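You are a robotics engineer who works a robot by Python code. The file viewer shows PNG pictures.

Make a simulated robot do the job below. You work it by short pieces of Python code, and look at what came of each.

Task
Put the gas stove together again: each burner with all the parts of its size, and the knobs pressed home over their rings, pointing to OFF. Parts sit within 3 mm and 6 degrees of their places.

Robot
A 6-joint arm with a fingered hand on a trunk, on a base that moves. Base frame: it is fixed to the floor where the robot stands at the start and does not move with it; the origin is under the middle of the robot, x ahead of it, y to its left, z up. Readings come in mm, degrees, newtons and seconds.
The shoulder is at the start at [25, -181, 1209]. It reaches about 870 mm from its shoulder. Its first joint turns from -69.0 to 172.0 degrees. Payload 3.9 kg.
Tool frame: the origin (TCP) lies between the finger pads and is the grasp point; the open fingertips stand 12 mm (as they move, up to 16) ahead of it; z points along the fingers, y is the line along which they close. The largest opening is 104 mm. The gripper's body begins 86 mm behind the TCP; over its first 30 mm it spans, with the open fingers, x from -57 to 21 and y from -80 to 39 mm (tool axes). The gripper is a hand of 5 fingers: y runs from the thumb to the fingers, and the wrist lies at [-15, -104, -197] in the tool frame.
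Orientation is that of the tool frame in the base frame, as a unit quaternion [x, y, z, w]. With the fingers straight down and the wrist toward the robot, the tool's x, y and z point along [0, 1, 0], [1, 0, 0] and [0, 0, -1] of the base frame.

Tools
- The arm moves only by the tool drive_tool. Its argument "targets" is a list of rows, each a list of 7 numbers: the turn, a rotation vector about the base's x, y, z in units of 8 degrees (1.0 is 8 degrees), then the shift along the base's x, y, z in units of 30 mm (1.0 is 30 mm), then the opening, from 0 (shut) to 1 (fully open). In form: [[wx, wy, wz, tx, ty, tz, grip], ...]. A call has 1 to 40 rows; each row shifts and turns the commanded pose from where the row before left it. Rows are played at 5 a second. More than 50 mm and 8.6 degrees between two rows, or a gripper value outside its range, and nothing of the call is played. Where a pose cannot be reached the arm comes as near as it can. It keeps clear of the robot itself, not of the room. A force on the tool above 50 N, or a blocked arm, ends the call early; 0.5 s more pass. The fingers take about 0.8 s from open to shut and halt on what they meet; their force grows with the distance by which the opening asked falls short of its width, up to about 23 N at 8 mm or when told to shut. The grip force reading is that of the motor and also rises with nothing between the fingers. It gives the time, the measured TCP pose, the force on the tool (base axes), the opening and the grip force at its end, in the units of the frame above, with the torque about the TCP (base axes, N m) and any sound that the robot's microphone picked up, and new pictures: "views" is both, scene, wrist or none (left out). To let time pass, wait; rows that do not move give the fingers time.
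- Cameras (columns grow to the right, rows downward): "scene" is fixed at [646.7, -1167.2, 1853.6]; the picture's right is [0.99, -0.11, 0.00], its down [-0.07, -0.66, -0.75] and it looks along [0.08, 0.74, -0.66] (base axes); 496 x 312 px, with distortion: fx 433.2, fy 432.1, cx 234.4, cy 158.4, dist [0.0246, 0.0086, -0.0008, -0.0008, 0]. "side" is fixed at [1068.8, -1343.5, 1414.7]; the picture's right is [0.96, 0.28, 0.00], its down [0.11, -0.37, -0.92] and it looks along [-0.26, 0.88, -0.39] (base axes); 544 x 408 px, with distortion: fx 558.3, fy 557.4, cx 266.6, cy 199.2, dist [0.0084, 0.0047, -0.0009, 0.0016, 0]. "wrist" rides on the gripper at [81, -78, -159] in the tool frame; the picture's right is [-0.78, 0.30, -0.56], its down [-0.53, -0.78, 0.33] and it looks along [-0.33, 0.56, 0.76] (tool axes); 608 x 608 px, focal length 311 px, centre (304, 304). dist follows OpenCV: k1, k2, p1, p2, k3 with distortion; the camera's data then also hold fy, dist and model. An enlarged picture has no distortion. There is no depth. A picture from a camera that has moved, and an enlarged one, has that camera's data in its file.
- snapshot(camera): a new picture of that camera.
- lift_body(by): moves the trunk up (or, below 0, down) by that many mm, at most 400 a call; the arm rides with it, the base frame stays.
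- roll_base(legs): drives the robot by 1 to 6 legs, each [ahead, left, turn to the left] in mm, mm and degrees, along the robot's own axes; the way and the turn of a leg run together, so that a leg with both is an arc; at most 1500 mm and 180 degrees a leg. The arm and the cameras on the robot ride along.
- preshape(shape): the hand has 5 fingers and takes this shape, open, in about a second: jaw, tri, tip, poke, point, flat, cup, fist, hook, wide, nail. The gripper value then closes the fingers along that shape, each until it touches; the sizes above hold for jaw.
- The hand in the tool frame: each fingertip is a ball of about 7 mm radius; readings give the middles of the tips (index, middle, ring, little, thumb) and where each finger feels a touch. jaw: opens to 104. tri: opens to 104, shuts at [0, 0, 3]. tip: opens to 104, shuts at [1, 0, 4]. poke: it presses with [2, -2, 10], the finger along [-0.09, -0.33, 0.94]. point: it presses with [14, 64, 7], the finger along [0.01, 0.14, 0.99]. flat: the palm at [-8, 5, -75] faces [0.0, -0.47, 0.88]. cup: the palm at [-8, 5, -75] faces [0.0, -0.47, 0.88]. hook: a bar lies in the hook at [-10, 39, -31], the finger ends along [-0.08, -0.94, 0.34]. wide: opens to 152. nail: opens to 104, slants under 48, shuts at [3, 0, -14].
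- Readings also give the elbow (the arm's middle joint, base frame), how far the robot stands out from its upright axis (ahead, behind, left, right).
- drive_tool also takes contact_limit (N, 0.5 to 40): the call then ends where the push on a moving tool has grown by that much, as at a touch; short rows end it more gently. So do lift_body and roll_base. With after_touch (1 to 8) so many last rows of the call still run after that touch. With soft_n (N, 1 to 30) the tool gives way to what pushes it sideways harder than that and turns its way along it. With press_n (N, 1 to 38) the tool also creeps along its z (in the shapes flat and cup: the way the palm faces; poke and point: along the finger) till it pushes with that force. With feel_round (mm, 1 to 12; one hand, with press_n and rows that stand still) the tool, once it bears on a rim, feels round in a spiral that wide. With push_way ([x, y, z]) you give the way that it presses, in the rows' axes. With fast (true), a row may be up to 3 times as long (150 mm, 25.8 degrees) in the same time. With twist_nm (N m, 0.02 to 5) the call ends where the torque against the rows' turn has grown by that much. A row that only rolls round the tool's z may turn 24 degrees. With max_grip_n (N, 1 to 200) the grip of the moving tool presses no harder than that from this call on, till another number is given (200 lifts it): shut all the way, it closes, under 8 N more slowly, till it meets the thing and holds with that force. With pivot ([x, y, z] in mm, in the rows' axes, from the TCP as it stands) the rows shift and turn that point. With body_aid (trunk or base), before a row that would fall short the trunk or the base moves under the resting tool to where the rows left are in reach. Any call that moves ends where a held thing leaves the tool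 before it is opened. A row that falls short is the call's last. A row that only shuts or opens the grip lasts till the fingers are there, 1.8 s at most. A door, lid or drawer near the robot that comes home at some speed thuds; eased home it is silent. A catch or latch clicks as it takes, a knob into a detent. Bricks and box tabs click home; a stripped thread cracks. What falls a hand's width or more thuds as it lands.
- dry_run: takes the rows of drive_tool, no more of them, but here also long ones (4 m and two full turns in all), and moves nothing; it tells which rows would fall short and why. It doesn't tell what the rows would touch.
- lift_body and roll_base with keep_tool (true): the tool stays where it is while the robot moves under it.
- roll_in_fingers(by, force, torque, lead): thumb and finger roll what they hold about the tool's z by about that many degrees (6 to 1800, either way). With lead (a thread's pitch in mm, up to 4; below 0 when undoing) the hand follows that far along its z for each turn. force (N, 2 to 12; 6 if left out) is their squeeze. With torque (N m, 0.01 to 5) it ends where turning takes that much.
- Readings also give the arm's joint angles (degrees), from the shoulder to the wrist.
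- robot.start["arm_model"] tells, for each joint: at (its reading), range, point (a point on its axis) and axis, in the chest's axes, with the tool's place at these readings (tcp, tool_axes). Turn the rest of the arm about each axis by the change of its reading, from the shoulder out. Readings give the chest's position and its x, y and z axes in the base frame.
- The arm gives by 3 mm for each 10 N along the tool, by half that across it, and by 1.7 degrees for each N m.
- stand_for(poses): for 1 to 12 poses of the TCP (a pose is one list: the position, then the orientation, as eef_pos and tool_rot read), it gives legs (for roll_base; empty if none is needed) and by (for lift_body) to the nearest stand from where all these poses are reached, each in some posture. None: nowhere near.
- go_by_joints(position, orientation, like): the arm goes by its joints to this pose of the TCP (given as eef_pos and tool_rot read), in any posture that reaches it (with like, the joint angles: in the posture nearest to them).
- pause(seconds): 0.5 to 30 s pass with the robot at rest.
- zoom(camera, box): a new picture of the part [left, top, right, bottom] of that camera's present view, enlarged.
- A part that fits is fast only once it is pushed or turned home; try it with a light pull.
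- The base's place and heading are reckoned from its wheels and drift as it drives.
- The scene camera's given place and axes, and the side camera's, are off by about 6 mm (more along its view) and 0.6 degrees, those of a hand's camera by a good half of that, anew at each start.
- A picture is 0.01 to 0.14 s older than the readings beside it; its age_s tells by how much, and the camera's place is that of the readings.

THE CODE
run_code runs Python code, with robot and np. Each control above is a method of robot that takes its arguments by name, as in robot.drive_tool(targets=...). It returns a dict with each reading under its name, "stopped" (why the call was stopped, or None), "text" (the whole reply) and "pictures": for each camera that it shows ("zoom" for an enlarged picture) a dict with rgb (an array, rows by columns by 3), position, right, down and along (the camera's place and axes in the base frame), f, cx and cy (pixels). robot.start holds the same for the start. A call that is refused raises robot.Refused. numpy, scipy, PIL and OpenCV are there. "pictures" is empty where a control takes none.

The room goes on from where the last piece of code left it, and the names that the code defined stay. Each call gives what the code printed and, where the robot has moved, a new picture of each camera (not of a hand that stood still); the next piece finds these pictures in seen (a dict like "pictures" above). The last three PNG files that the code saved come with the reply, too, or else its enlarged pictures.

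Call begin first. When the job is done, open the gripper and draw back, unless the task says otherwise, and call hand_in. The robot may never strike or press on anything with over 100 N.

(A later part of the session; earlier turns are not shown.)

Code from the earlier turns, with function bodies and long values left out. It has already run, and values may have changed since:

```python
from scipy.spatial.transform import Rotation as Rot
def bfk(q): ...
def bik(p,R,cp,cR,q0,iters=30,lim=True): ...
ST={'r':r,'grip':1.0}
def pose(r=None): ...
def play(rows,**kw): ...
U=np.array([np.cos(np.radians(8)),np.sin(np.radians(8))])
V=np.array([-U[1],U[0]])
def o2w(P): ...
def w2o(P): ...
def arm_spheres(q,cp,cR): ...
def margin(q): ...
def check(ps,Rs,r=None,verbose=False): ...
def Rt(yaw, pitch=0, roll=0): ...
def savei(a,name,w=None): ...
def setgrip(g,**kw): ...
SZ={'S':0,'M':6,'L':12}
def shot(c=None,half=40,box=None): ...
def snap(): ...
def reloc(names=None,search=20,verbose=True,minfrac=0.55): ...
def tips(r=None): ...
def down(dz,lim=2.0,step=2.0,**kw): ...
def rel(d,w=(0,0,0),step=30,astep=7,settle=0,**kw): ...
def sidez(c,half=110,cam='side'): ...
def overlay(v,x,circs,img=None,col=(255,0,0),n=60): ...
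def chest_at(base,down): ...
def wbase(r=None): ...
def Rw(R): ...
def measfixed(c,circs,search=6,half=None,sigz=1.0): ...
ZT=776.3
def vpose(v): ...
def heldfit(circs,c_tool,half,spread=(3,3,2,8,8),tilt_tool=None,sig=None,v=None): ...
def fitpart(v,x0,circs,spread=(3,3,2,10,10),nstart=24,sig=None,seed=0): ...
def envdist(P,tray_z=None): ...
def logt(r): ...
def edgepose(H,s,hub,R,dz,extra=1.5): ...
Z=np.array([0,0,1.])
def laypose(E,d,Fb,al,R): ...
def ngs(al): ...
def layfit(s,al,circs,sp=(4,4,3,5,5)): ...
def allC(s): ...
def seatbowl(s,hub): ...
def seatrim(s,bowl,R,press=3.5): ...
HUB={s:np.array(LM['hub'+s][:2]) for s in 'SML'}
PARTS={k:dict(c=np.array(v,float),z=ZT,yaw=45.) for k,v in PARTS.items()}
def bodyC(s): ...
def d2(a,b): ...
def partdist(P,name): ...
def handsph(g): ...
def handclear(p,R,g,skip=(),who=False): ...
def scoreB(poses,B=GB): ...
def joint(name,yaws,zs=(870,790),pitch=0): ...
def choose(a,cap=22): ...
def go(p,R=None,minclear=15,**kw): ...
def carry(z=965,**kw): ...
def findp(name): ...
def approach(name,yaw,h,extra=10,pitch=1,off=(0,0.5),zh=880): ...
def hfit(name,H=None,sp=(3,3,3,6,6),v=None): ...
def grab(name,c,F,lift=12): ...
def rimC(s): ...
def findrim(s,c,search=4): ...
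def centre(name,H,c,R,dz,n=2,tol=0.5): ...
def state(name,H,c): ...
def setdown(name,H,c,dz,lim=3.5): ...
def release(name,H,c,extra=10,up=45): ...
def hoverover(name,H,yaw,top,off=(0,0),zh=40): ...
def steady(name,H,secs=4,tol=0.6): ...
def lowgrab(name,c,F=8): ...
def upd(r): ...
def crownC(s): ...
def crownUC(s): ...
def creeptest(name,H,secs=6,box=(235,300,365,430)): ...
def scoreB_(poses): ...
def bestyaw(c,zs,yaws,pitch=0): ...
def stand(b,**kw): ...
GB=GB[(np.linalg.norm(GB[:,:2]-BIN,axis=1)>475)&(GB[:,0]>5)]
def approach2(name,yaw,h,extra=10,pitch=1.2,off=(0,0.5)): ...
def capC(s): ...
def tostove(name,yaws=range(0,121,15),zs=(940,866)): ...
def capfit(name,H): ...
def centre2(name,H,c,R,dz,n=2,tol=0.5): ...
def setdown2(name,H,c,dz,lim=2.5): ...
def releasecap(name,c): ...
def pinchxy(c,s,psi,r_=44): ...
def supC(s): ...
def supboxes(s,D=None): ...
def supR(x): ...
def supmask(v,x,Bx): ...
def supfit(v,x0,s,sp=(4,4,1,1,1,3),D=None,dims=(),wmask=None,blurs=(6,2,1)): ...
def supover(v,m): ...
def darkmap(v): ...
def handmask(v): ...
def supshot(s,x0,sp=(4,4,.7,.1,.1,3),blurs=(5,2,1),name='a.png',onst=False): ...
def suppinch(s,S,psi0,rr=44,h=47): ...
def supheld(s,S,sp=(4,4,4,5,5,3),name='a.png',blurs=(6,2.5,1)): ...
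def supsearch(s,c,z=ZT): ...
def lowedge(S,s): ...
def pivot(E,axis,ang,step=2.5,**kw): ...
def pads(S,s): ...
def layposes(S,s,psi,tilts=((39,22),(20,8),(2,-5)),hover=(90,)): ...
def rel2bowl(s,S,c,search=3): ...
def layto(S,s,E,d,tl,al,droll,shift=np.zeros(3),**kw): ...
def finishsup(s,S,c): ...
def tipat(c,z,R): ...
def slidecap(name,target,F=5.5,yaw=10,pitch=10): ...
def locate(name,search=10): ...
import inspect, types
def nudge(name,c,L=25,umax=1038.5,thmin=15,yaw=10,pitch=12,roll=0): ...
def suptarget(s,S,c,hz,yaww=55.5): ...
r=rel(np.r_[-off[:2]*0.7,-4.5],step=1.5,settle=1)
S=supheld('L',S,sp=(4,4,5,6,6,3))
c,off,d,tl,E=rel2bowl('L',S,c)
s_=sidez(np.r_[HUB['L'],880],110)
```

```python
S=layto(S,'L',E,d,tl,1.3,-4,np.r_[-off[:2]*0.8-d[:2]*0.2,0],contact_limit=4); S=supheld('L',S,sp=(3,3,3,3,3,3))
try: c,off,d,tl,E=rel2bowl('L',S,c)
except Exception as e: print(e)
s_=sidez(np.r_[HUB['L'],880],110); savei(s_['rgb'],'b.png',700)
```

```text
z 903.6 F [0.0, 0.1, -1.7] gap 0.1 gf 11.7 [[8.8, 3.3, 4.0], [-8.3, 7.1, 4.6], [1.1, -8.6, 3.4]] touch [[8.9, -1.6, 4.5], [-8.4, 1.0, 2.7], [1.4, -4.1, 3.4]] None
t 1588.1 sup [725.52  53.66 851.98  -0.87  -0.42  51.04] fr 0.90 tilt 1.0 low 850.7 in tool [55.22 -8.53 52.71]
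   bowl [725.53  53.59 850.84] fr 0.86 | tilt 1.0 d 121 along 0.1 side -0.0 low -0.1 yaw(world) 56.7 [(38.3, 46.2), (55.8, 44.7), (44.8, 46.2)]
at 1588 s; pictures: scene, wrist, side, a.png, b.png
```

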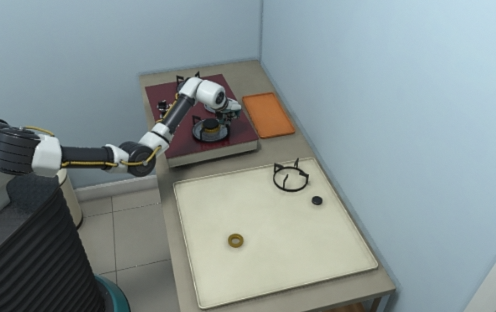

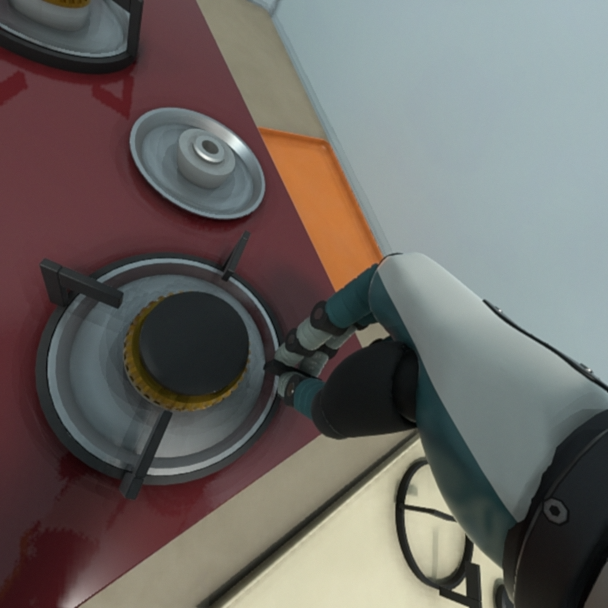

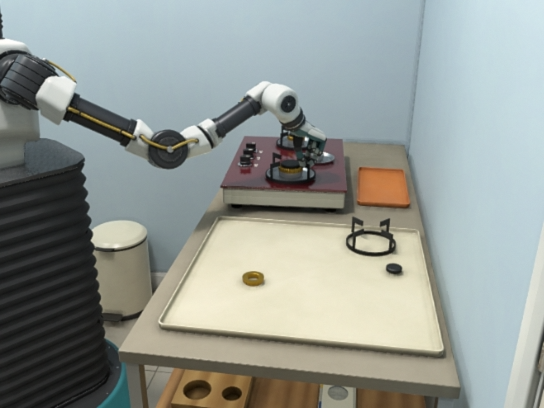

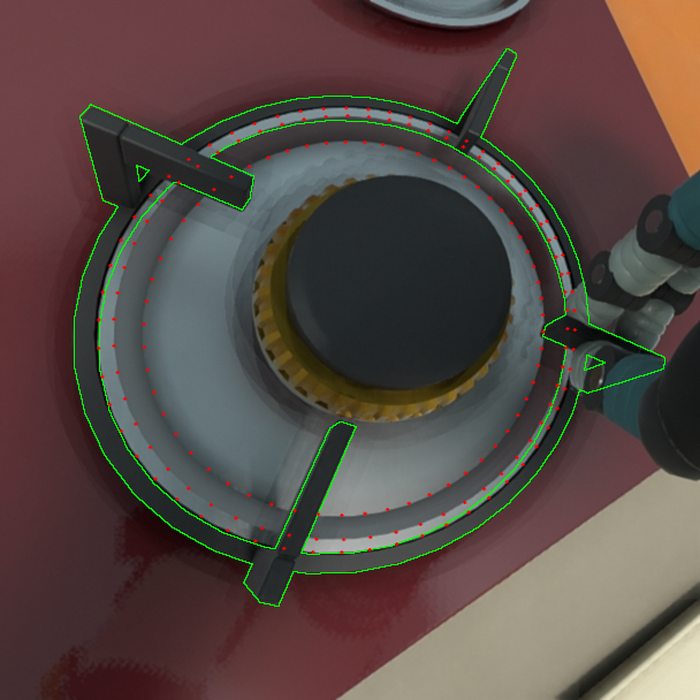

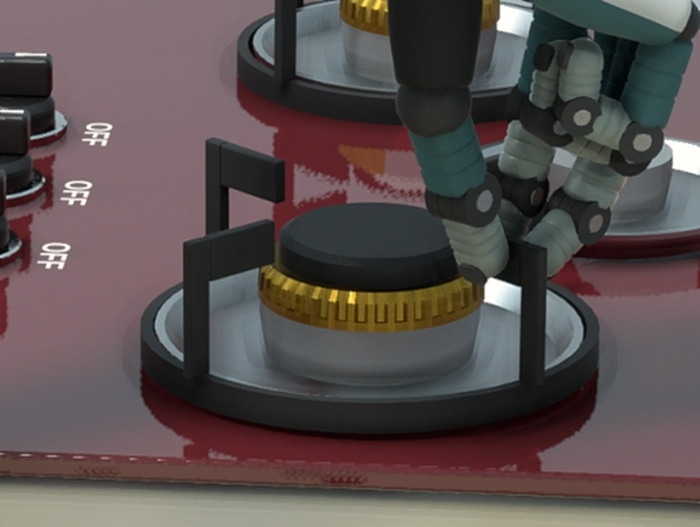

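```python
finishsup('L',S,c)
```

```text
turn -1.2237823270396362
z 901.8 F [0.4, 0.3, -0.9] gap 0.1 gf 11.2 [[8.8, 3.3, 4.0], [-8.3, 7.1, 4.6], [1.1, -8.6, 3.4]] touch [[9.1, -0.5, 3.6], [-9.4, 1.7, 2.8], [0.7, -4.1, 3.1]] None
z 901.2 F [0.5, 0.3, -0.3] gap 21.4 gf 0.0 [[9.2, 17.3, 4.2], [-8.1, 16.8, 4.5], [0.2, -18.6, 3.0]] touch [] None
t 1591.9 sup [723.71  52.62 853.42   0.27  -1.69  50.66] fr 0.88 tilt 1.7 low 851.2 in tool [53.86 -8.64 94.63]
   bowl [723.72  52.14 850.07] fr 0.88 | tilt 1.7 d -165 along -0.1 side -0.5 low 1.2 yaw(world) 56.3 [(44.4, 87.5), (59.9, 86.3), (47.4, 88.6)]
at 1592 s; pictures: scene, wrist, side, a.png, c.png
```

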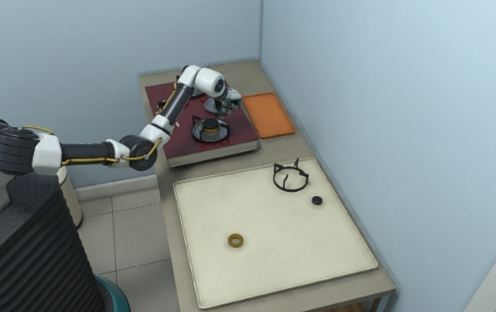

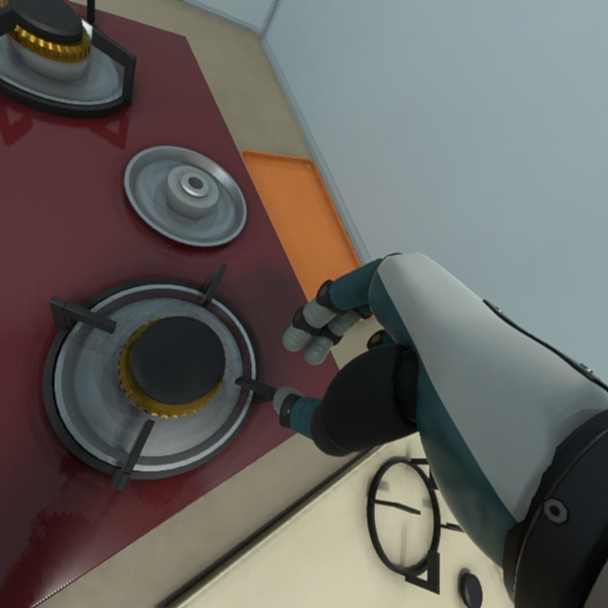

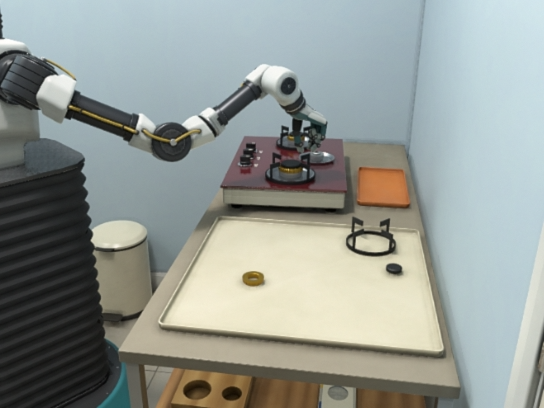

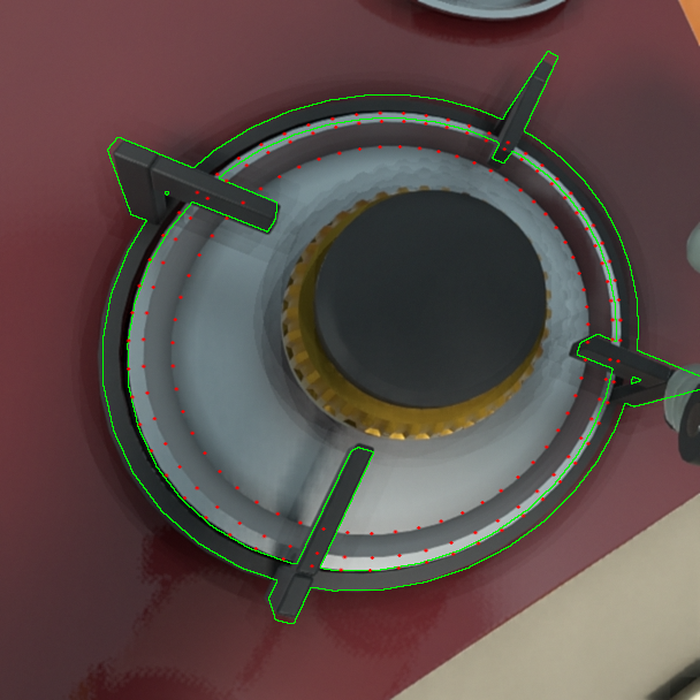

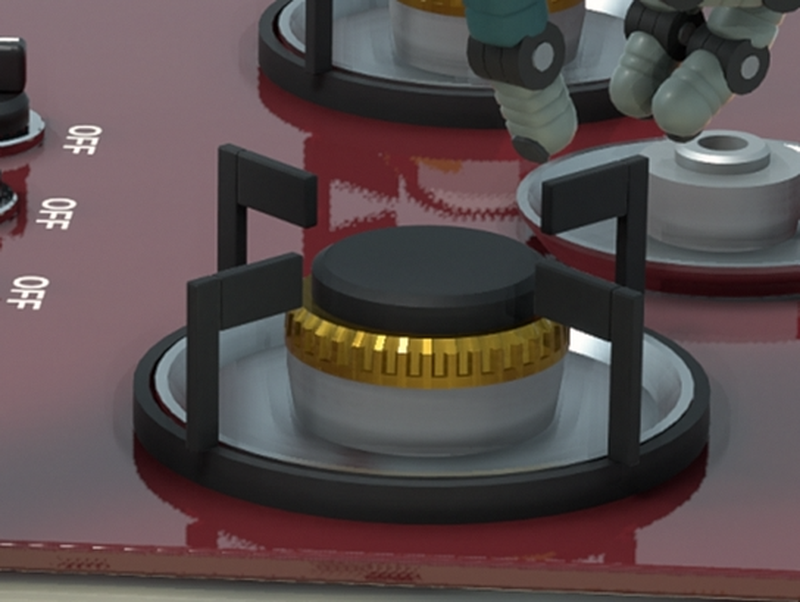

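```python
carry(z=990)
cw=PARTS['crownS']['c']; res={}
for yw in (-20,-10,0,10,20,30,45):
    P=[(np.r_[cw,ZT+80],Rt(yw,0,0)),(np.r_[cw,ZT+60],Rt(yw,0,-48)),(np.r_[cw,ZT+10],Rt(yw,0,-48)),(np.r_[cw,ZT+45],Rt(yw,0,0)),(np.r_[cw,ZT+45],Rt(yw,0,30)),(np.r_[cw,ZT+30],Rt(yw,0,55))]
    sc,q=scoreB(P,GB); i=sc.argmax(); res[yw]=(sc,q); print(yw,np.round(GB[i]),round(sc[i],1),np.round(q[i]))
print(GB.min(0),GB.max(0)); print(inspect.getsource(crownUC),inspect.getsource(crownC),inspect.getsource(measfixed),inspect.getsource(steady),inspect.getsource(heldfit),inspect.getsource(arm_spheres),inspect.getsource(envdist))
```

```text
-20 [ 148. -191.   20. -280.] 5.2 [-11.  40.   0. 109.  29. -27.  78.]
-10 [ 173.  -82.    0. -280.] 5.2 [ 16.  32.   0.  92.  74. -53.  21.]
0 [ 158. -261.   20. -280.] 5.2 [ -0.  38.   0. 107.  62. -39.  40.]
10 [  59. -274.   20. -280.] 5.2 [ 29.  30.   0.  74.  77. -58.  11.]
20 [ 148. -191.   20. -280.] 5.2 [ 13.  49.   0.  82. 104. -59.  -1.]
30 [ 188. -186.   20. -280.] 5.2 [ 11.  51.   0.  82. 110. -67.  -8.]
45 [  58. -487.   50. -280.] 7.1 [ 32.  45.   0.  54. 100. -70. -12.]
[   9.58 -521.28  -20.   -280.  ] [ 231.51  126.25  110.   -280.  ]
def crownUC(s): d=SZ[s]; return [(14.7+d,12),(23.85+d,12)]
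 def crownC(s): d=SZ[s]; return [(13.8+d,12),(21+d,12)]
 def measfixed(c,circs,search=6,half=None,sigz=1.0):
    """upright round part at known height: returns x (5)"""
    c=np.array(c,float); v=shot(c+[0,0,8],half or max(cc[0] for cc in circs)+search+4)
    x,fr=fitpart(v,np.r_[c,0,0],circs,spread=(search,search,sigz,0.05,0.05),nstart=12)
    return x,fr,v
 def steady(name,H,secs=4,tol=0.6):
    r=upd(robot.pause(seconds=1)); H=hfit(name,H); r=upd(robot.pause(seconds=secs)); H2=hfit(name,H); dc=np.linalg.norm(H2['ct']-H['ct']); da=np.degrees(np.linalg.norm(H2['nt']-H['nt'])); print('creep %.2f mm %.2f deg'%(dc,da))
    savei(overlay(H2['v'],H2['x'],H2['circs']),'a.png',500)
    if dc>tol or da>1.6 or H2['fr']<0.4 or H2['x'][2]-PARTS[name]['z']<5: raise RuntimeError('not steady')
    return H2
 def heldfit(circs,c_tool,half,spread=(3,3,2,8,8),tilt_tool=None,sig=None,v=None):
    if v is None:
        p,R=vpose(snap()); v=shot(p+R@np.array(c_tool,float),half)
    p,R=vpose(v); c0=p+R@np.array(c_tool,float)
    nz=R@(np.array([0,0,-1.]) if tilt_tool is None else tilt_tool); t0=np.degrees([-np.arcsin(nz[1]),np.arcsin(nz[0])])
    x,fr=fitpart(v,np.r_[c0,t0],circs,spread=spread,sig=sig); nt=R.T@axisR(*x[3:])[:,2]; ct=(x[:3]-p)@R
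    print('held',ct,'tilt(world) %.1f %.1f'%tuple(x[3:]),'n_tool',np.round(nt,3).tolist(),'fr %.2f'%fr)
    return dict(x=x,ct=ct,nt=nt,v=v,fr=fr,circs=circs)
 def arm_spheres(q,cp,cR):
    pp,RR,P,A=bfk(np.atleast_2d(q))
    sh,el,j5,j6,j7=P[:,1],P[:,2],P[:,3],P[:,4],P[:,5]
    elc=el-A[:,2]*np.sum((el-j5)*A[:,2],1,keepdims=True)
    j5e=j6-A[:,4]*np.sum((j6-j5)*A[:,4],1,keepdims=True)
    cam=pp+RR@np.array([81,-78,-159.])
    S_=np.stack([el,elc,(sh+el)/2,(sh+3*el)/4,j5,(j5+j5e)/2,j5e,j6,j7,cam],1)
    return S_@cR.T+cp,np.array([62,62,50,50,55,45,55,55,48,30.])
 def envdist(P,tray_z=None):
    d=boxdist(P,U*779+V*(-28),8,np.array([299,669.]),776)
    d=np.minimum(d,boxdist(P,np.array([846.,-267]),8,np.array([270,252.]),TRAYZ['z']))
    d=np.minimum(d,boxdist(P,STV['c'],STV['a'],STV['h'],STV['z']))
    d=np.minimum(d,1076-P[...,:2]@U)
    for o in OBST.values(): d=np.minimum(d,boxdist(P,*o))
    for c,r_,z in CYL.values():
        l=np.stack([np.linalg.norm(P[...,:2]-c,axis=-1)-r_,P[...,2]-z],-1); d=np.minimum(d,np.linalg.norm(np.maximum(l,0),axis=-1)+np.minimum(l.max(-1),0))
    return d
at 1594 s; pictures: scene, wrist, side
```

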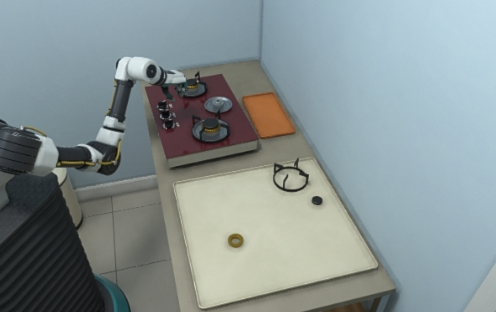

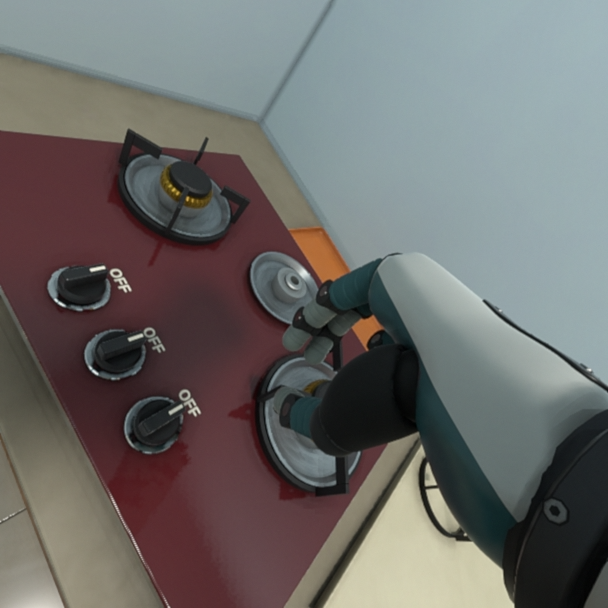

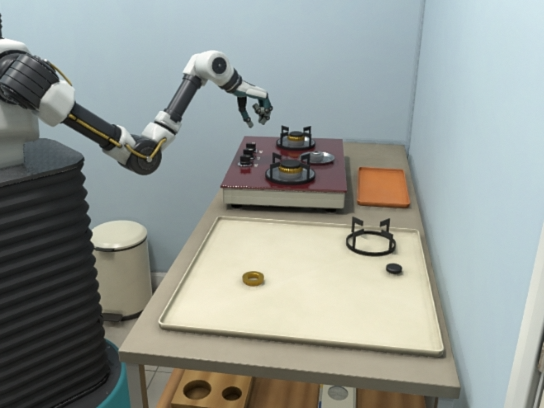

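```python
def scoreB2(poses,B=GB):
    cps,cRs=map(np.array,zip(*[chest_at(b[:3],b[3]) for b in B]))
    q=np.tile([35.,20,0,95,10,-80,10],(len(B),1)); ok=np.ones(len(B),bool); M=np.full(len(B),99.); C=np.full(len(B),999.); SG=np.full(len(B),999.); QS=[]
    for k,(p,R) in enumerate(poses):
        pc=np.einsum('ni,nij->nj',np.array(p,float)-cps,cRs); Rc=cRs.transpose(0,2,1)@R
        q,e=bik(pc,Rc,np.zeros(3),np.eye(3),q,iters=25 if k==0 else 14); ok&=e<1; QS.append(q.copy())
        M=np.minimum(M,margin(q)); Sx,rad=arm_spheres(q,np.zeros(3),np.eye(3))
        Sw=np.einsum('nij,nkj->nki',cRs,Sx)+cps[:,None]; C=np.minimum(C,(envdist(Sw)-rad)[:,:-1].min(1))
        pp,RR,Pj,A=bfk(q); J=np.concatenate([np.cross(A,pp[:,None]-Pj),300*A],2); SG=np.minimum(SG,np.linalg.svd(J,compute_uv=False)[:,-1])
    sc_=np.minimum(np.minimum(M,25),np.minimum(C/2,(SG-25)/2)); sc_[~ok]=-99
    return sc_,np.array(QS),M,C,SG
def flipposes(cw,yw): return [(np.r_[cw,ZT+80],Rt(yw,0,0)),(np.r_[cw,ZT+60],Rt(yw,0,-25)),(np.r_[cw,ZT+10],Rt(yw,0,-48)),(np.r_[cw,ZT+45],Rt(yw,0,-25)),(np.r_[cw,ZT+45],Rt(yw,0,0)),(np.r_[cw,ZT+45],Rt(yw,0,30)),(np.r_[cw,ZT+30],Rt(yw,0,55))]
for uvc in ((679,-445),(780,-440)):
  cw_=U*uvc[0]+V*uvc[1]
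  for yw in (-10,0,10,20,30,45):
    sc,QS,M,C,SG=scoreB2(flipposes(cw_,yw)); i=sc.argmax(); print(uvc,yw,np.round(GB[i,:3]),'sc %.0f M %.0f C %.0f SG %.0f'%(sc[i],M[i],C[i],SG[i]),np.round(QS[2,i]),np.round(QS[-1,i]))
```

```text
(679, -445) -10 [158.  22.   0.] sc 18 M 22 C 35 SG 71 [ 29.  -1.   0.  71. -51. -64.   3.] [ 26.  40.   0.  69.  90. -59.   3.]
(679, -445) 0 [163. -12.   0.] sc 19 M 19 C 38 SG 69 [ 24.  -4.   0.  80. -48. -59.  -7.] [ 31.  37.   0.  66.  90. -68.  -3.]
(679, -445) 10 [173. -82.  10.] sc 21 M 22 C 42 SG 77 [ 13.  -1.   0.  95. -43. -62. -11.] [ 16.  47.   0.  78. 103. -62.  -3.]
(679, -445) 20 [ 143. -157.   20.] sc 21 M 26 C 42 SG 73 [ 10.   3.   0.  98. -39. -63. -11.] [ 14.  51.   0.  76. 109. -63.  -6.]
(679, -445) 30 [ 148. -191.   20.] sc 21 M 23 C 42 SG 73 [  8.  -0.   0. 102. -35. -58. -21.] [ 23.  44.   0.  71. 102. -75. -10.]
(679, -445) 45 [  93. -517.   50.] sc 21 M 25 C 42 SG 70 [ 21.   2.   0.  83. -44. -63.  -4.] [ 24.  44.   0.  69.  98. -63.  -3.]
(780, -440) -10 [163. -12.  20.] sc 16 M 34 C 31 SG 58 [ 32.  16.   0.  62. -41. -71.  15.] [ 14.  57.   0.  65. 110. -43.   2.]
(780, -440) 0 [173. -82.  10.] sc 17 M 21 C 34 SG 64 [ 35.  -2.   0.  61. -53. -62.   7.] [ 34.  35.   0.  62.  85. -61.   1.]
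(780, -440) 10 [ 148. -191.   20.] sc 17 M 22 C 34 SG 66 [ 33.  -1.   0.  65. -52. -63.   6.] [ 32.  37.   0.  64.  87. -61.   2.]
(780, -440) 20 [ 168. -330.   30.] sc 17 M 18 C 35 SG 79 [ 29.  -5.   0.  70. -56. -65.   5.] [ 23.  37.   0.  77.  85. -56.  10.]
(780, -440) 30 [ 168. -330.   30.] sc 18 M 19 C 35 SG 67 [ 25.  -4.   0.  78. -48. -59.  -6.] [ 33.  36.   0.  64.  89. -69.  -4.]
(780, -440) 45 [ 207. -324.   30.] sc 17 M 19 C 39 SG 60 [ 13.  -4.   0.  96. -34. -54. -26.] [ 37.  35.   0.  58.  91. -84. -14.]
at 1594 s; pictures: none, as the robot has not moved
```

```python
PARTS.pop('supL_tray',None)
stand(np.array([170,-82,10.]))
upd(robot.preshape(shape='tip')); ST['grip']=1
cw=PARTS['crownS']['c']; go(w2o(np.r_[cw,ZT+90]),Rw(Rt(10,0,0)),step=25); reloc(['crownSU','capS'])
setgrip(0.58); print(ST['r']['text'][:1500])
s_=sidez(np.r_[cw,ZT+140],170); savei(s_['rgb'],'b.png',800)
```

```text
stand [179.9 -82.6  10.1] u 167 sweep 33 69 None gap 21.4 gf 0.1
reloc ['crownSU', 'capS'] t [-16.38 -16.61] a 5.99 res [0.82 0.82]
time_s: 1603.5
eef_pos: [711.0, -417.1, 866.6]
tool_rot: [0.68, 0.733, 0.0, 0.0]
wrist_force: [0.5, -0.8, -0.4]
mean force: [-0.37, 0.11, 0.08]
moment: [0.03, 0.01, -0.01]
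finger_gap: 58.7
grasp_force: 0.1
shape: tip
fingertips: [[0.6, 37.6, 3.6], [-8.2, -4.3, -47.4], [-24.6, -7.4, -54.8], [-36.7, -8.0, -61.9], [-0.5, -37.6, 3.2]]
joint angles: [17.7, 33.9, 0.0, 115.0, 30.5, -87.1, 13.7]
elbow: [334.2, -455.2, 909.1]
joints allow a turn about the tool's z of: [90.0, -80.0]
trunk travel left (down, up): [-279.0, 178.0]
robot x, y, heading: [186.8, -98.3, 4.4]
stands out: [557.0, 318.0, 284.0, 441.0]
chest position: [175.9, -104.0, 1175.5]
chest axes: [[0.9934, 0.077, -0.0852], [-0.077, 0.997, 0.0032], [0.0852, 0.0034, 0.9964]]
stops so far: 1
at 1603 s; pictures: scene, wrist, side, b.png
```

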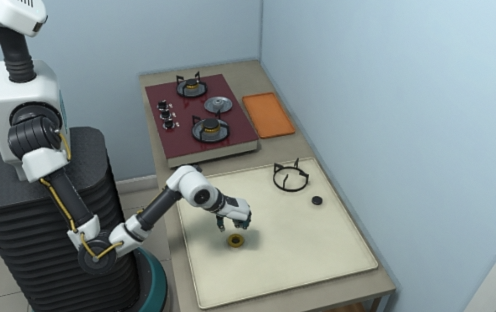

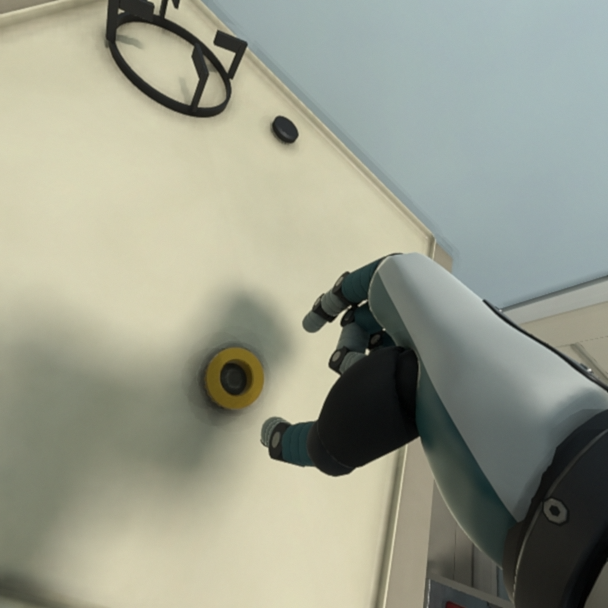

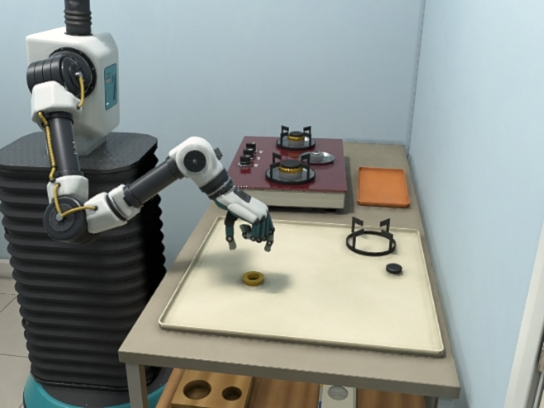

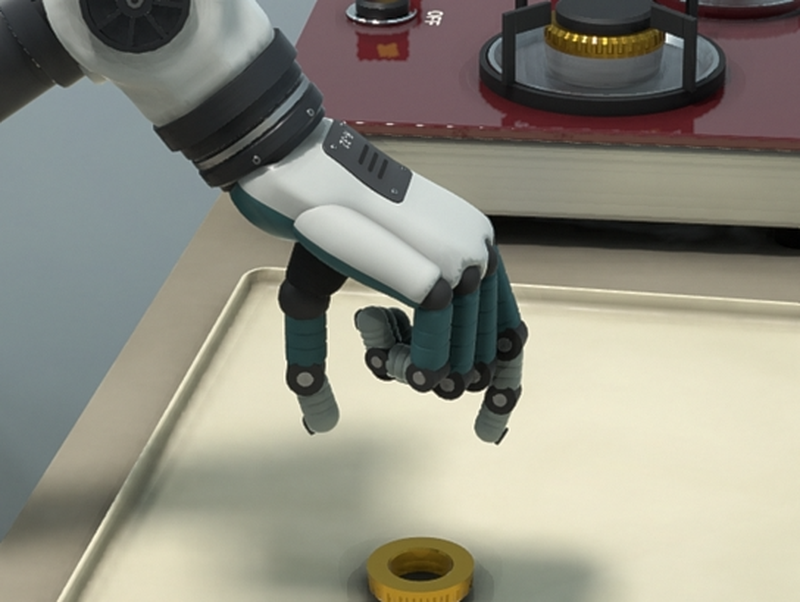

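```python
cU=w2o(np.r_[PARTS['crownS']['c'],ZT]); snap(); x,fr,v=measfixed(cU,crownUC('S'),search=8); x,fr,v=measfixed(np.r_[x[:2],ZT],crownUC('S'),search=2); print(x,fr); cU=np.r_[x[:2],ZT]
savei(overlay(v,x,crownUC('S')),'a.png',400)
YW=10; FP=np.array([0.,0,3.4])
def atF(F,R): return np.array(F,float)-R@FP
def rollto(F,ro,**kw):
    p0,R0=pose(); F0=p0+R0@FP; R1=Rw(Rt(YW,0,ro)); w=Rot.from_matrix(R1@R0.T).as_rotvec(); n=max(2,int(np.ceil(np.degrees(np.linalg.norm(w))/kw.pop('astep',4))),int(np.ceil(np.linalg.norm(F-F0)/kw.pop('step',12))))
    ps=[];Rs=[]
    for k in range(1,n+1): Rk=Rot.from_rotvec(w*k/n).as_matrix()@R0; ps.append(atF(F0+(F-F0)*k/n,Rk)); Rs.append(Rk)
    o=check(ps,Rs); assert max(a[0] for a in o)<1 and min(a[1] for a in o)>4,[np.round(a[:3]) for a in o]
    rows=[];pp=p0
    for p in ps: rows.append(list(np.degrees(w)/n/8)+list((p-pp)/30)+[ST['grip']]); pp=p
    return play(rows,**kw)
Lft=Rw(Rt(YW,0,0))[:,0]; Fwd=Rw(Rt(YW,0,0))[:,1]
r=rollto(cU+Lft*4+Z*55,-48); logt(r)
s_=sidez(np.r_[cw+np.array([-50,80]),ZT+110],200); savei(s_['rgb'],'b.png',700)
z_=robot.zoom(camera='scene',box=[150,140,290,270]); savei(z_['pictures']['zoom']['rgb'],'c.png',700)
```

```text
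[ 712.67 -405.93  775.96    0.      0.  ] 0.9625
z 833.4 F [0.4, 0.9, -0.3] gap 58.5 gf 0.0 [[0.6, 37.6, 3.6], [-8.2, -4.3, -47.4], [0.4, -38.3, 3.2]] touch [] None
at 1606 s; pictures: scene, wrist, side, a.png, b.png, c.png
```

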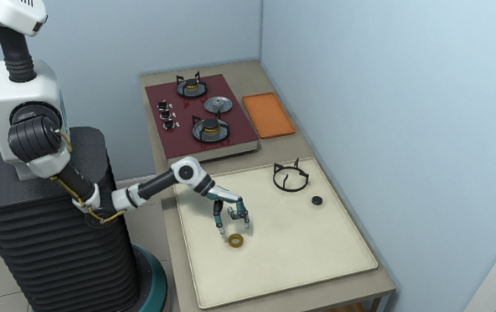

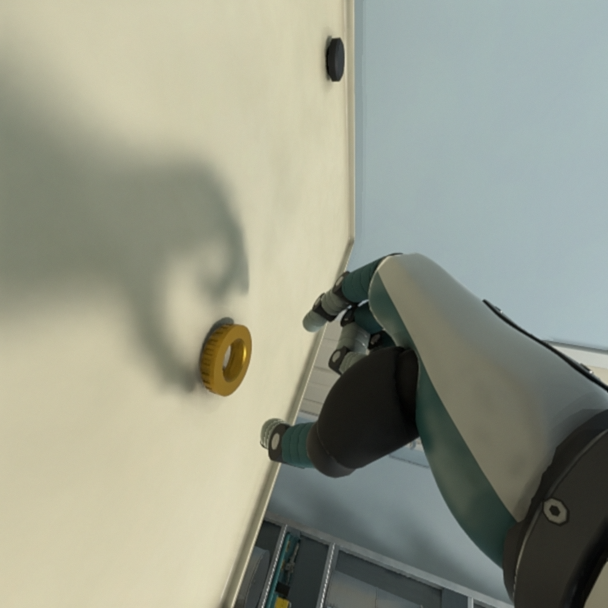

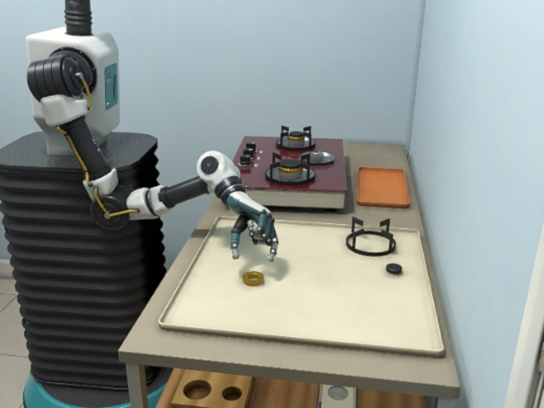

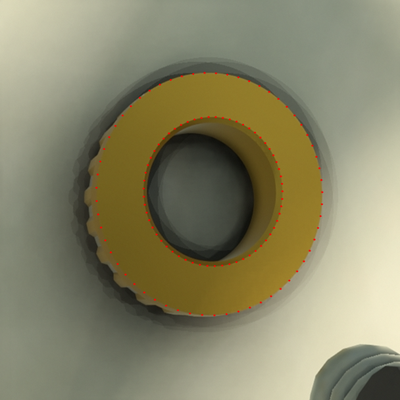

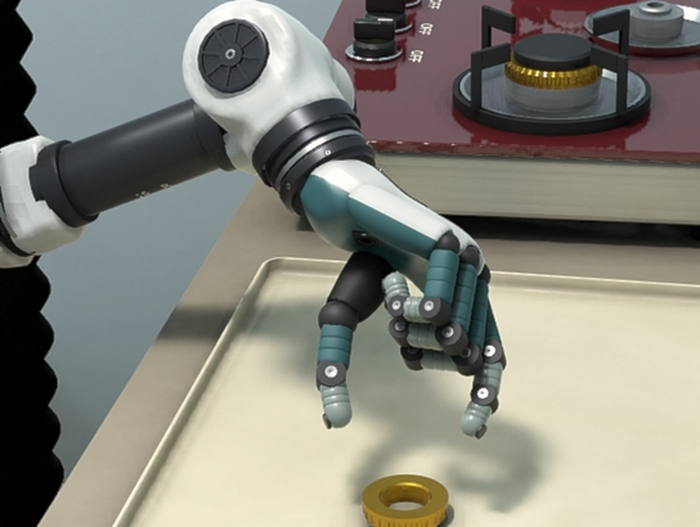

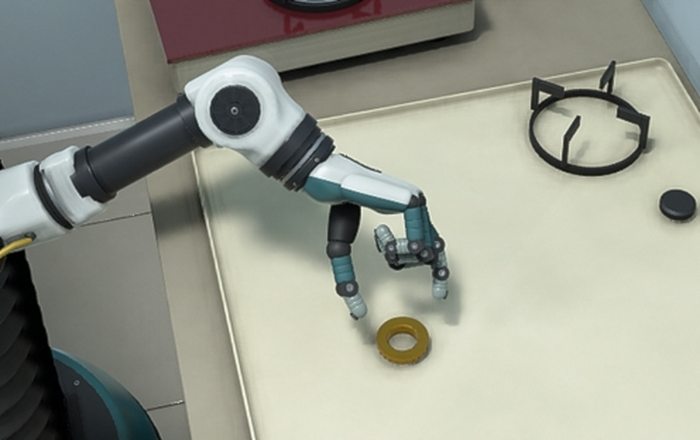

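```python
setgrip(0.64)
r=rollto(cU+Lft*4+Z*24,-53,step=8,contact_limit=3); logt(r)
def crownUC2(s): d=SZ[s]; return [(14.7+d,12),(23.85+d,12)]
def seeU(c,search=4):
    snap(); v=shot(c+Z*8,42); x,fr=fitpart(v,np.r_[c,0,0],crownUC('S'),spread=(search,search,2,.05,.05),sig=(10,10,3,.05,.05),nstart=16); p,R=vpose(v); T=tips()[[0,4]]+p-pose()[0]
    m=T.mean(0)-x[:3]; print('crown',x[:3],'fr %.2f'%fr,'pinch mid rel: left %.1f fwd %.1f up %.1f'%(m@Lft,m@Fwd,m[2]),'tip z',T[:,2]-ZT); savei(overlay(v,x,crownUC('S')),'a.png',600); return x[:3],m
c1,m=seeU(cU)
```

```text
z 830.3 F [0.2, 0.5, -1.2] gap 65.2 gf 0.0 [[0.2, 40.7, 3.7], [-8.2, -4.3, -47.4], [0.3, -41.1, 3.0]] touch [] None
crown [ 713.34 -405.7   774.68] fr 0.98 pinch mid rel: left 3.6 fwd -0.7 up 51.1 tip z [48.98 50.07]
at 1608 s; pictures: scene, wrist, side, a.png
```

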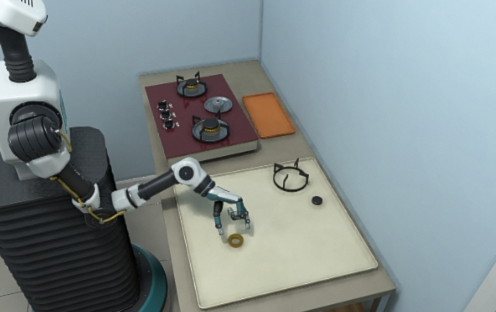

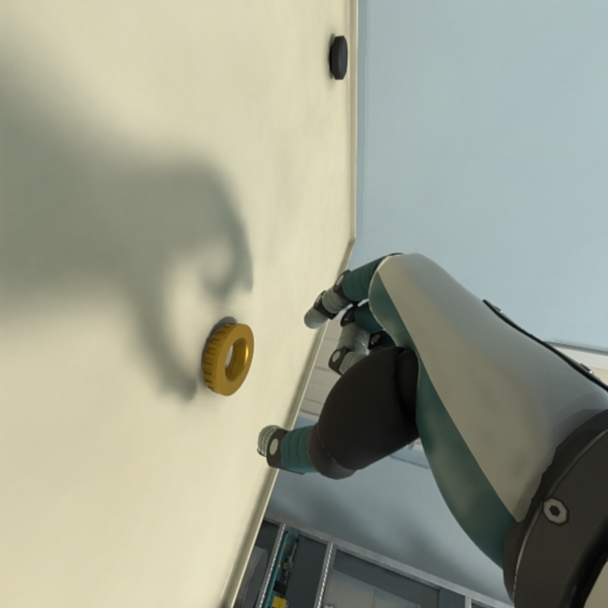

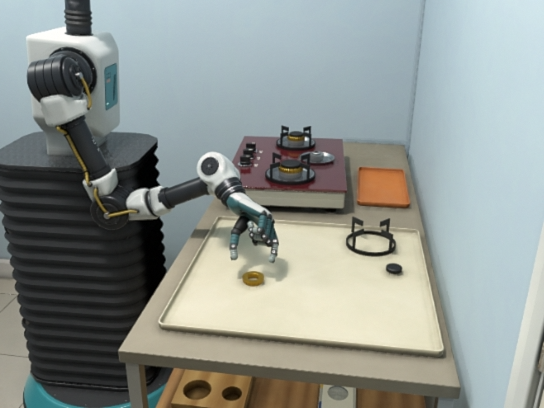

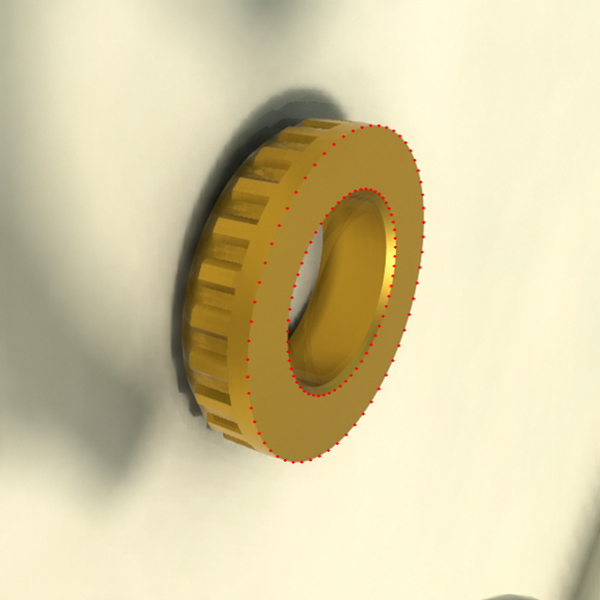

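```python
print(r['text'])
d_=robot.dry_run(targets=[[0,0,0,0,0,-10/30,ST['grip']]]*4); print(d_['text'])
```

```text
time_s: 1607.6
eef_pos: [712.5, -399.6, 830.3]
tool_rot: [0.623, 0.675, -0.271, 0.287]
wrist_force: [0.2, 0.5, -1.2]
moment: [0.03, 0.01, 0.02]
finger_gap: 65.2
grasp_force: 0.0
shape: tip
fingertips: [[0.2, 40.7, 3.7], [-8.2, -4.3, -47.4], [-24.6, -7.4, -54.8], [-36.7, -8.0, -61.9], [0.3, -41.1, 3.0]]
joint angles: [16.1, -4.6, 0.0, 101.8, -42.3, -69.9, -18.5]
elbow: [319.7, -241.6, 854.0]
out of reach, approached as far as the arm can: row 1 (row 1: the arm would meet the robot's body; short by 6.0 mm and 1.0 degrees)
joints allow a turn about the tool's z of: [0.0, -80.0]
trunk travel left (down, up): [-279.0, 178.0]
robot x, y, heading: [186.8, -98.3, 4.4]
stands out: [562.0, 318.0, 284.0, 355.0]
chest position: [177.3, -101.6, 1174.3]
chest axes: [[0.9934, 0.0769, -0.0853], [-0.077, 0.997, 0.0019], [0.0852, 0.0047, 0.9964]]
stops so far: 1
every row is in reach
fingertips at the last pose, as now bent (base frame): [[753.0, -399.0, 789.0], [707.0, -372.0, 830.0], [704.0, -377.0, 847.0], [703.0, -380.0, 860.0], [672.0, -404.0, 789.0]]
at 1608 s; pictures: scene, wrist, side
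```

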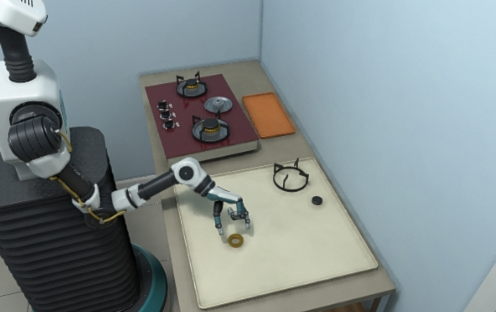

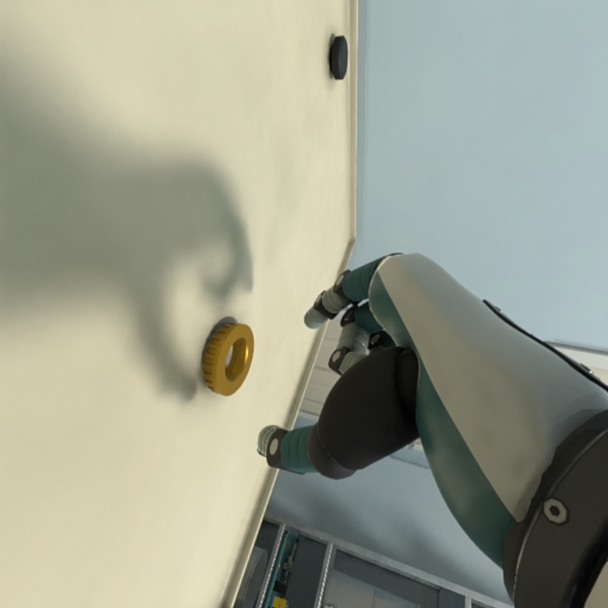

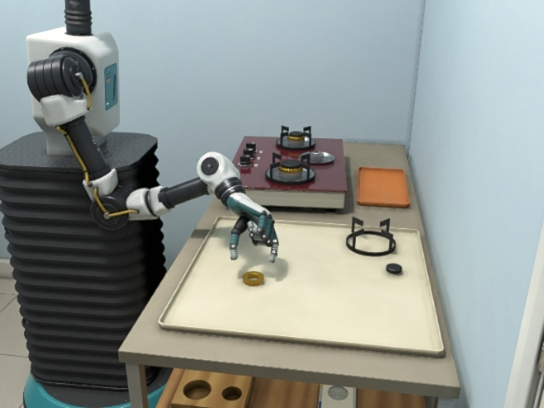

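```python
def flipposes(cw,yw): return [(np.r_[cw,ZT+80],Rt(yw,0,0)),(np.r_[cw,ZT+60],Rt(yw,0,-25)),(np.r_[cw,ZT+10],Rt(yw,0,-53)),(np.r_[cw,ZT+45],Rt(yw,0,-25)),(np.r_[cw,ZT+45],Rt(yw,0,0)),(np.r_[cw,ZT+45],Rt(yw,0,30)),(np.r_[cw,ZT+30],Rt(yw,0,52))]
for yw in (0,10,15,20,25,30):
    sc,QS,M,C,SG=scoreB2(flipposes(cw,yw)); q2=QS[:,:,1].min(0); v_=np.minimum(sc,q2+10); v_[GB[:,1]<-505]=-99
    for i in np.argsort(-v_)[:2]: print(yw,np.round(GB[i,:3]),'sc %.0f M %.0f C %.0f SG %.0f'%(sc[i],M[i],C[i],SG[i]),np.round(QS[2,i]),np.round(QS[-1,i]))
```

```text
0 [168. -47.  10.] sc 10 M 25 C 21 SG 76 [ 17.   2.   0.  86. -52. -66.  -0.] [  9.  53.   0.  84. 103. -49.   4.]
0 [163. -12.  10.] sc 10 M 30 C 21 SG 70 [ 16.   7.   0.  86. -47. -65.  -0.] [ 13.  54.   0.  75. 107. -54.  -2.]
10 [168. -47.  10.] sc 12 M 27 C 25 SG 71 [ 12.   4.   0.  92. -44. -59.  -9.] [ 19.  49.   0.  72. 103. -65.  -7.]
10 [163. -12.  10.] sc 12 M 32 C 24 SG 59 [ 12.   9.   0.  92. -39. -59.  -8.] [ 25.  50.   0.  62. 104. -71. -13.]
15 [168. -47.  10.] sc 14 M 28 C 27 SG 65 [ 10.   5.   0.  95. -40. -56. -13.] [ 25.  47.   0.  66. 102. -73. -12.]
15 [163. -12.  10.] sc 12 M 34 C 26 SG 50 [  9.  11.   0.  95. -34. -56. -12.] [ 32.  47.   0.  54. 101. -79. -18.]
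20 [168. -47.  10.] sc 15 M 30 C 30 SG 57 [  8.   7.   0.  98. -35. -54. -18.] [ 31.  45.   0.  59.  99. -81. -17.]
20 [ 138. -122.   20.] sc 12 M 31 C 24 SG 62 [  8.   8.   0.  97. -40. -60.  -8.] [ 16.  54.   0.  72. 110. -65. -10.]
25 [  94. -164.   20.] sc 13 M 27 C 27 SG 53 [ 16.   4.   0.  88. -41. -55. -12.] [ 35.  42.   0.  55.  94. -77. -14.]
25 [ 138. -122.   20.] sc 13 M 31 C 26 SG 61 [  6.   9.   0.  99. -36. -57. -12.] [ 22.  51.   0.  65. 107. -73. -14.]
30 [ 143. -157.   20.] sc 15 M 28 C 30 SG 67 [  5.   5.   0. 101. -36. -54. -18.] [ 24.  47.   0.  67. 103. -77. -13.]
30 [ 138. -122.   20.] sc 14 M 30 C 29 SG 55 [  4.  12.   0. 102. -31. -54. -16.] [ 28.  48.   0.  58. 103. -81. -19.]
at 1608 s; pictures: none, as the robot has not moved
```

```python
print(wbase()); r=rollto(pose()[0]+Z*25,-25); logt(r)
stand(np.array([163,-42,10.])); YW=17; Lft=Rw(Rt(YW,0,0))[:,0]; Fwd=Rw(Rt(YW,0,0))[:,1]
r=rollto(cU+Z*75,0); logt(r); reloc(['crownSU','capS']); print(wbase())
cU=w2o(np.r_[PARTS['crownS']['c'],ZT]); x,fr,v=measfixed(cU,crownUC('S'),search=5); print(x,fr); cU=np.r_[x[:2],ZT]
def dry(seq):
    p0,R0=pose(); rows=[]
    for F,ro in seq:
        R1=Rw(Rt(YW,0,ro)); p1=atF(F,R1); rows.append(list(np.degrees(Rot.from_matrix(R1@R0.T).as_rotvec())/8)+list((p1-p0)/30)+[ST['grip']]); p0,R0=p1,R1
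    print(robot.dry_run(targets=[[float(a) for a in r_] for r_ in rows])['text'])
dry([(cU+Z*50,-30),(cU+Z*40,-53),(cU+Z*7,-53),(cU+Z*20,-53),(cU+Z*40,-25),(cU+Z*40,0),(cU+Z*40,30),(cU+Z*40,52),(cU+Z*26-Lft*10,52)])
savei(overlay(v,x,crownUC('S')),'a.png',300)
```

```text
[179.66 -94.87  10.39]
z 859.0 F [0.0, 0.1, -0.4] gap 65.2 gf 0.1 [[0.2, 40.7, 3.7], [-8.2, -4.3, -47.4], [0.3, -41.1, 3.0]] touch [] None
stand [159.9 -42.6  10.1] u 152 sweep 21 21 None gap 65.2 gf 0.1
z 854.1 F [0.0, 0.3, 0.4] gap 65.5 gf 0.2 [[0.2, 40.7, 3.7], [-8.2, -4.3, -47.4], [0.3, -41.1, 3.0]] touch [] None
reloc ['crownSU', 'capS'] t [-16.14 -12.73] a 5.78 res [0.24 0.24]
[160.06 -39.61   9.88]
[ 712.74 -407.09  776.54    0.     -0.  ] 0.9791666666666666
every row is in reach
fingertips at the last pose, as now bent (base frame): [[752.0, -408.0, 802.0], [718.0, -461.0, 826.0], [718.0, -478.0, 818.0], [720.0, -490.0, 814.0], [673.0, -425.0, 802.0]]
at 1613 s; pictures: scene, wrist, side, a.png
```

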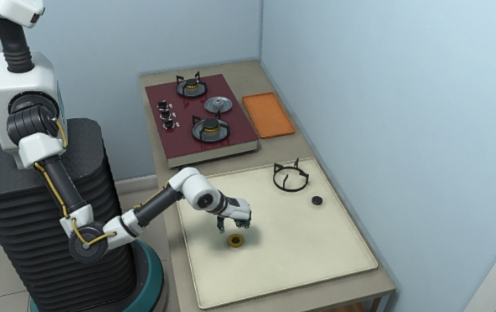

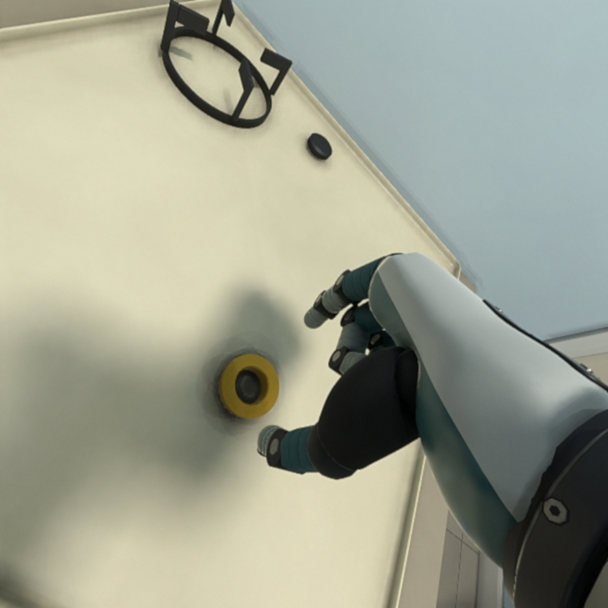

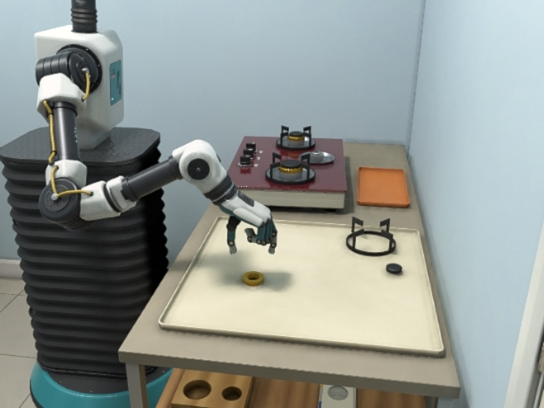

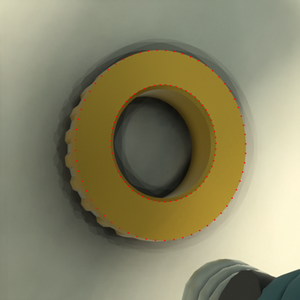

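```python
Ft=cU-Lft*45+Fwd*0
R1=Rw(Rt(YW,0,52)); print([np.round(o[:3],1) for o in check([atF(Ft+Z*60,Rw(Rt(YW,0,25))),atF(Ft+Z*55,R1),atF(Ft+Z*25,R1)],[Rw(Rt(YW,0,25)),R1,R1])])
r=rollto(Ft+Z*55,52); logt(r); print(r['joint angles'],r['elbow'])
r=down(28,lim=2,step=2); logt(r); print('tip z',tips()[[0,4],2]-ZT)
s_=sidez(np.r_[o2w(Ft)[:2]+[-40,-50],ZT+70],150); savei(s_['rgb'],'b.png',800)
```

```text
[array([  0. ,  42.4, 132. ]), array([ 0. , 27.2, 76. ]), array([ 9.9, 24.8, 47.4])]
z 834.2 F [-0.4, 0.7, 0.0] gap 65.5 gf 0.0 [[0.2, 40.7, 3.7], [-8.2, -4.3, -47.4], [0.3, -41.1, 3.0]] touch [] None
[41.9, 47.0, 0.0, 45.4, 96.0, -86.2, -20.0] [394.5, -449.2, 1009.7]
z 803.9 F [-0.2, 0.0, 0.3] gap 65.5 gf 0.0 [[0.2, 40.7, 3.7], [-8.2, -4.3, -47.4], [0.3, -41.1, 3.0]] touch [] None
tip z [25.42 26.07]
at 1620 s; pictures: scene, wrist, side, b.png
```

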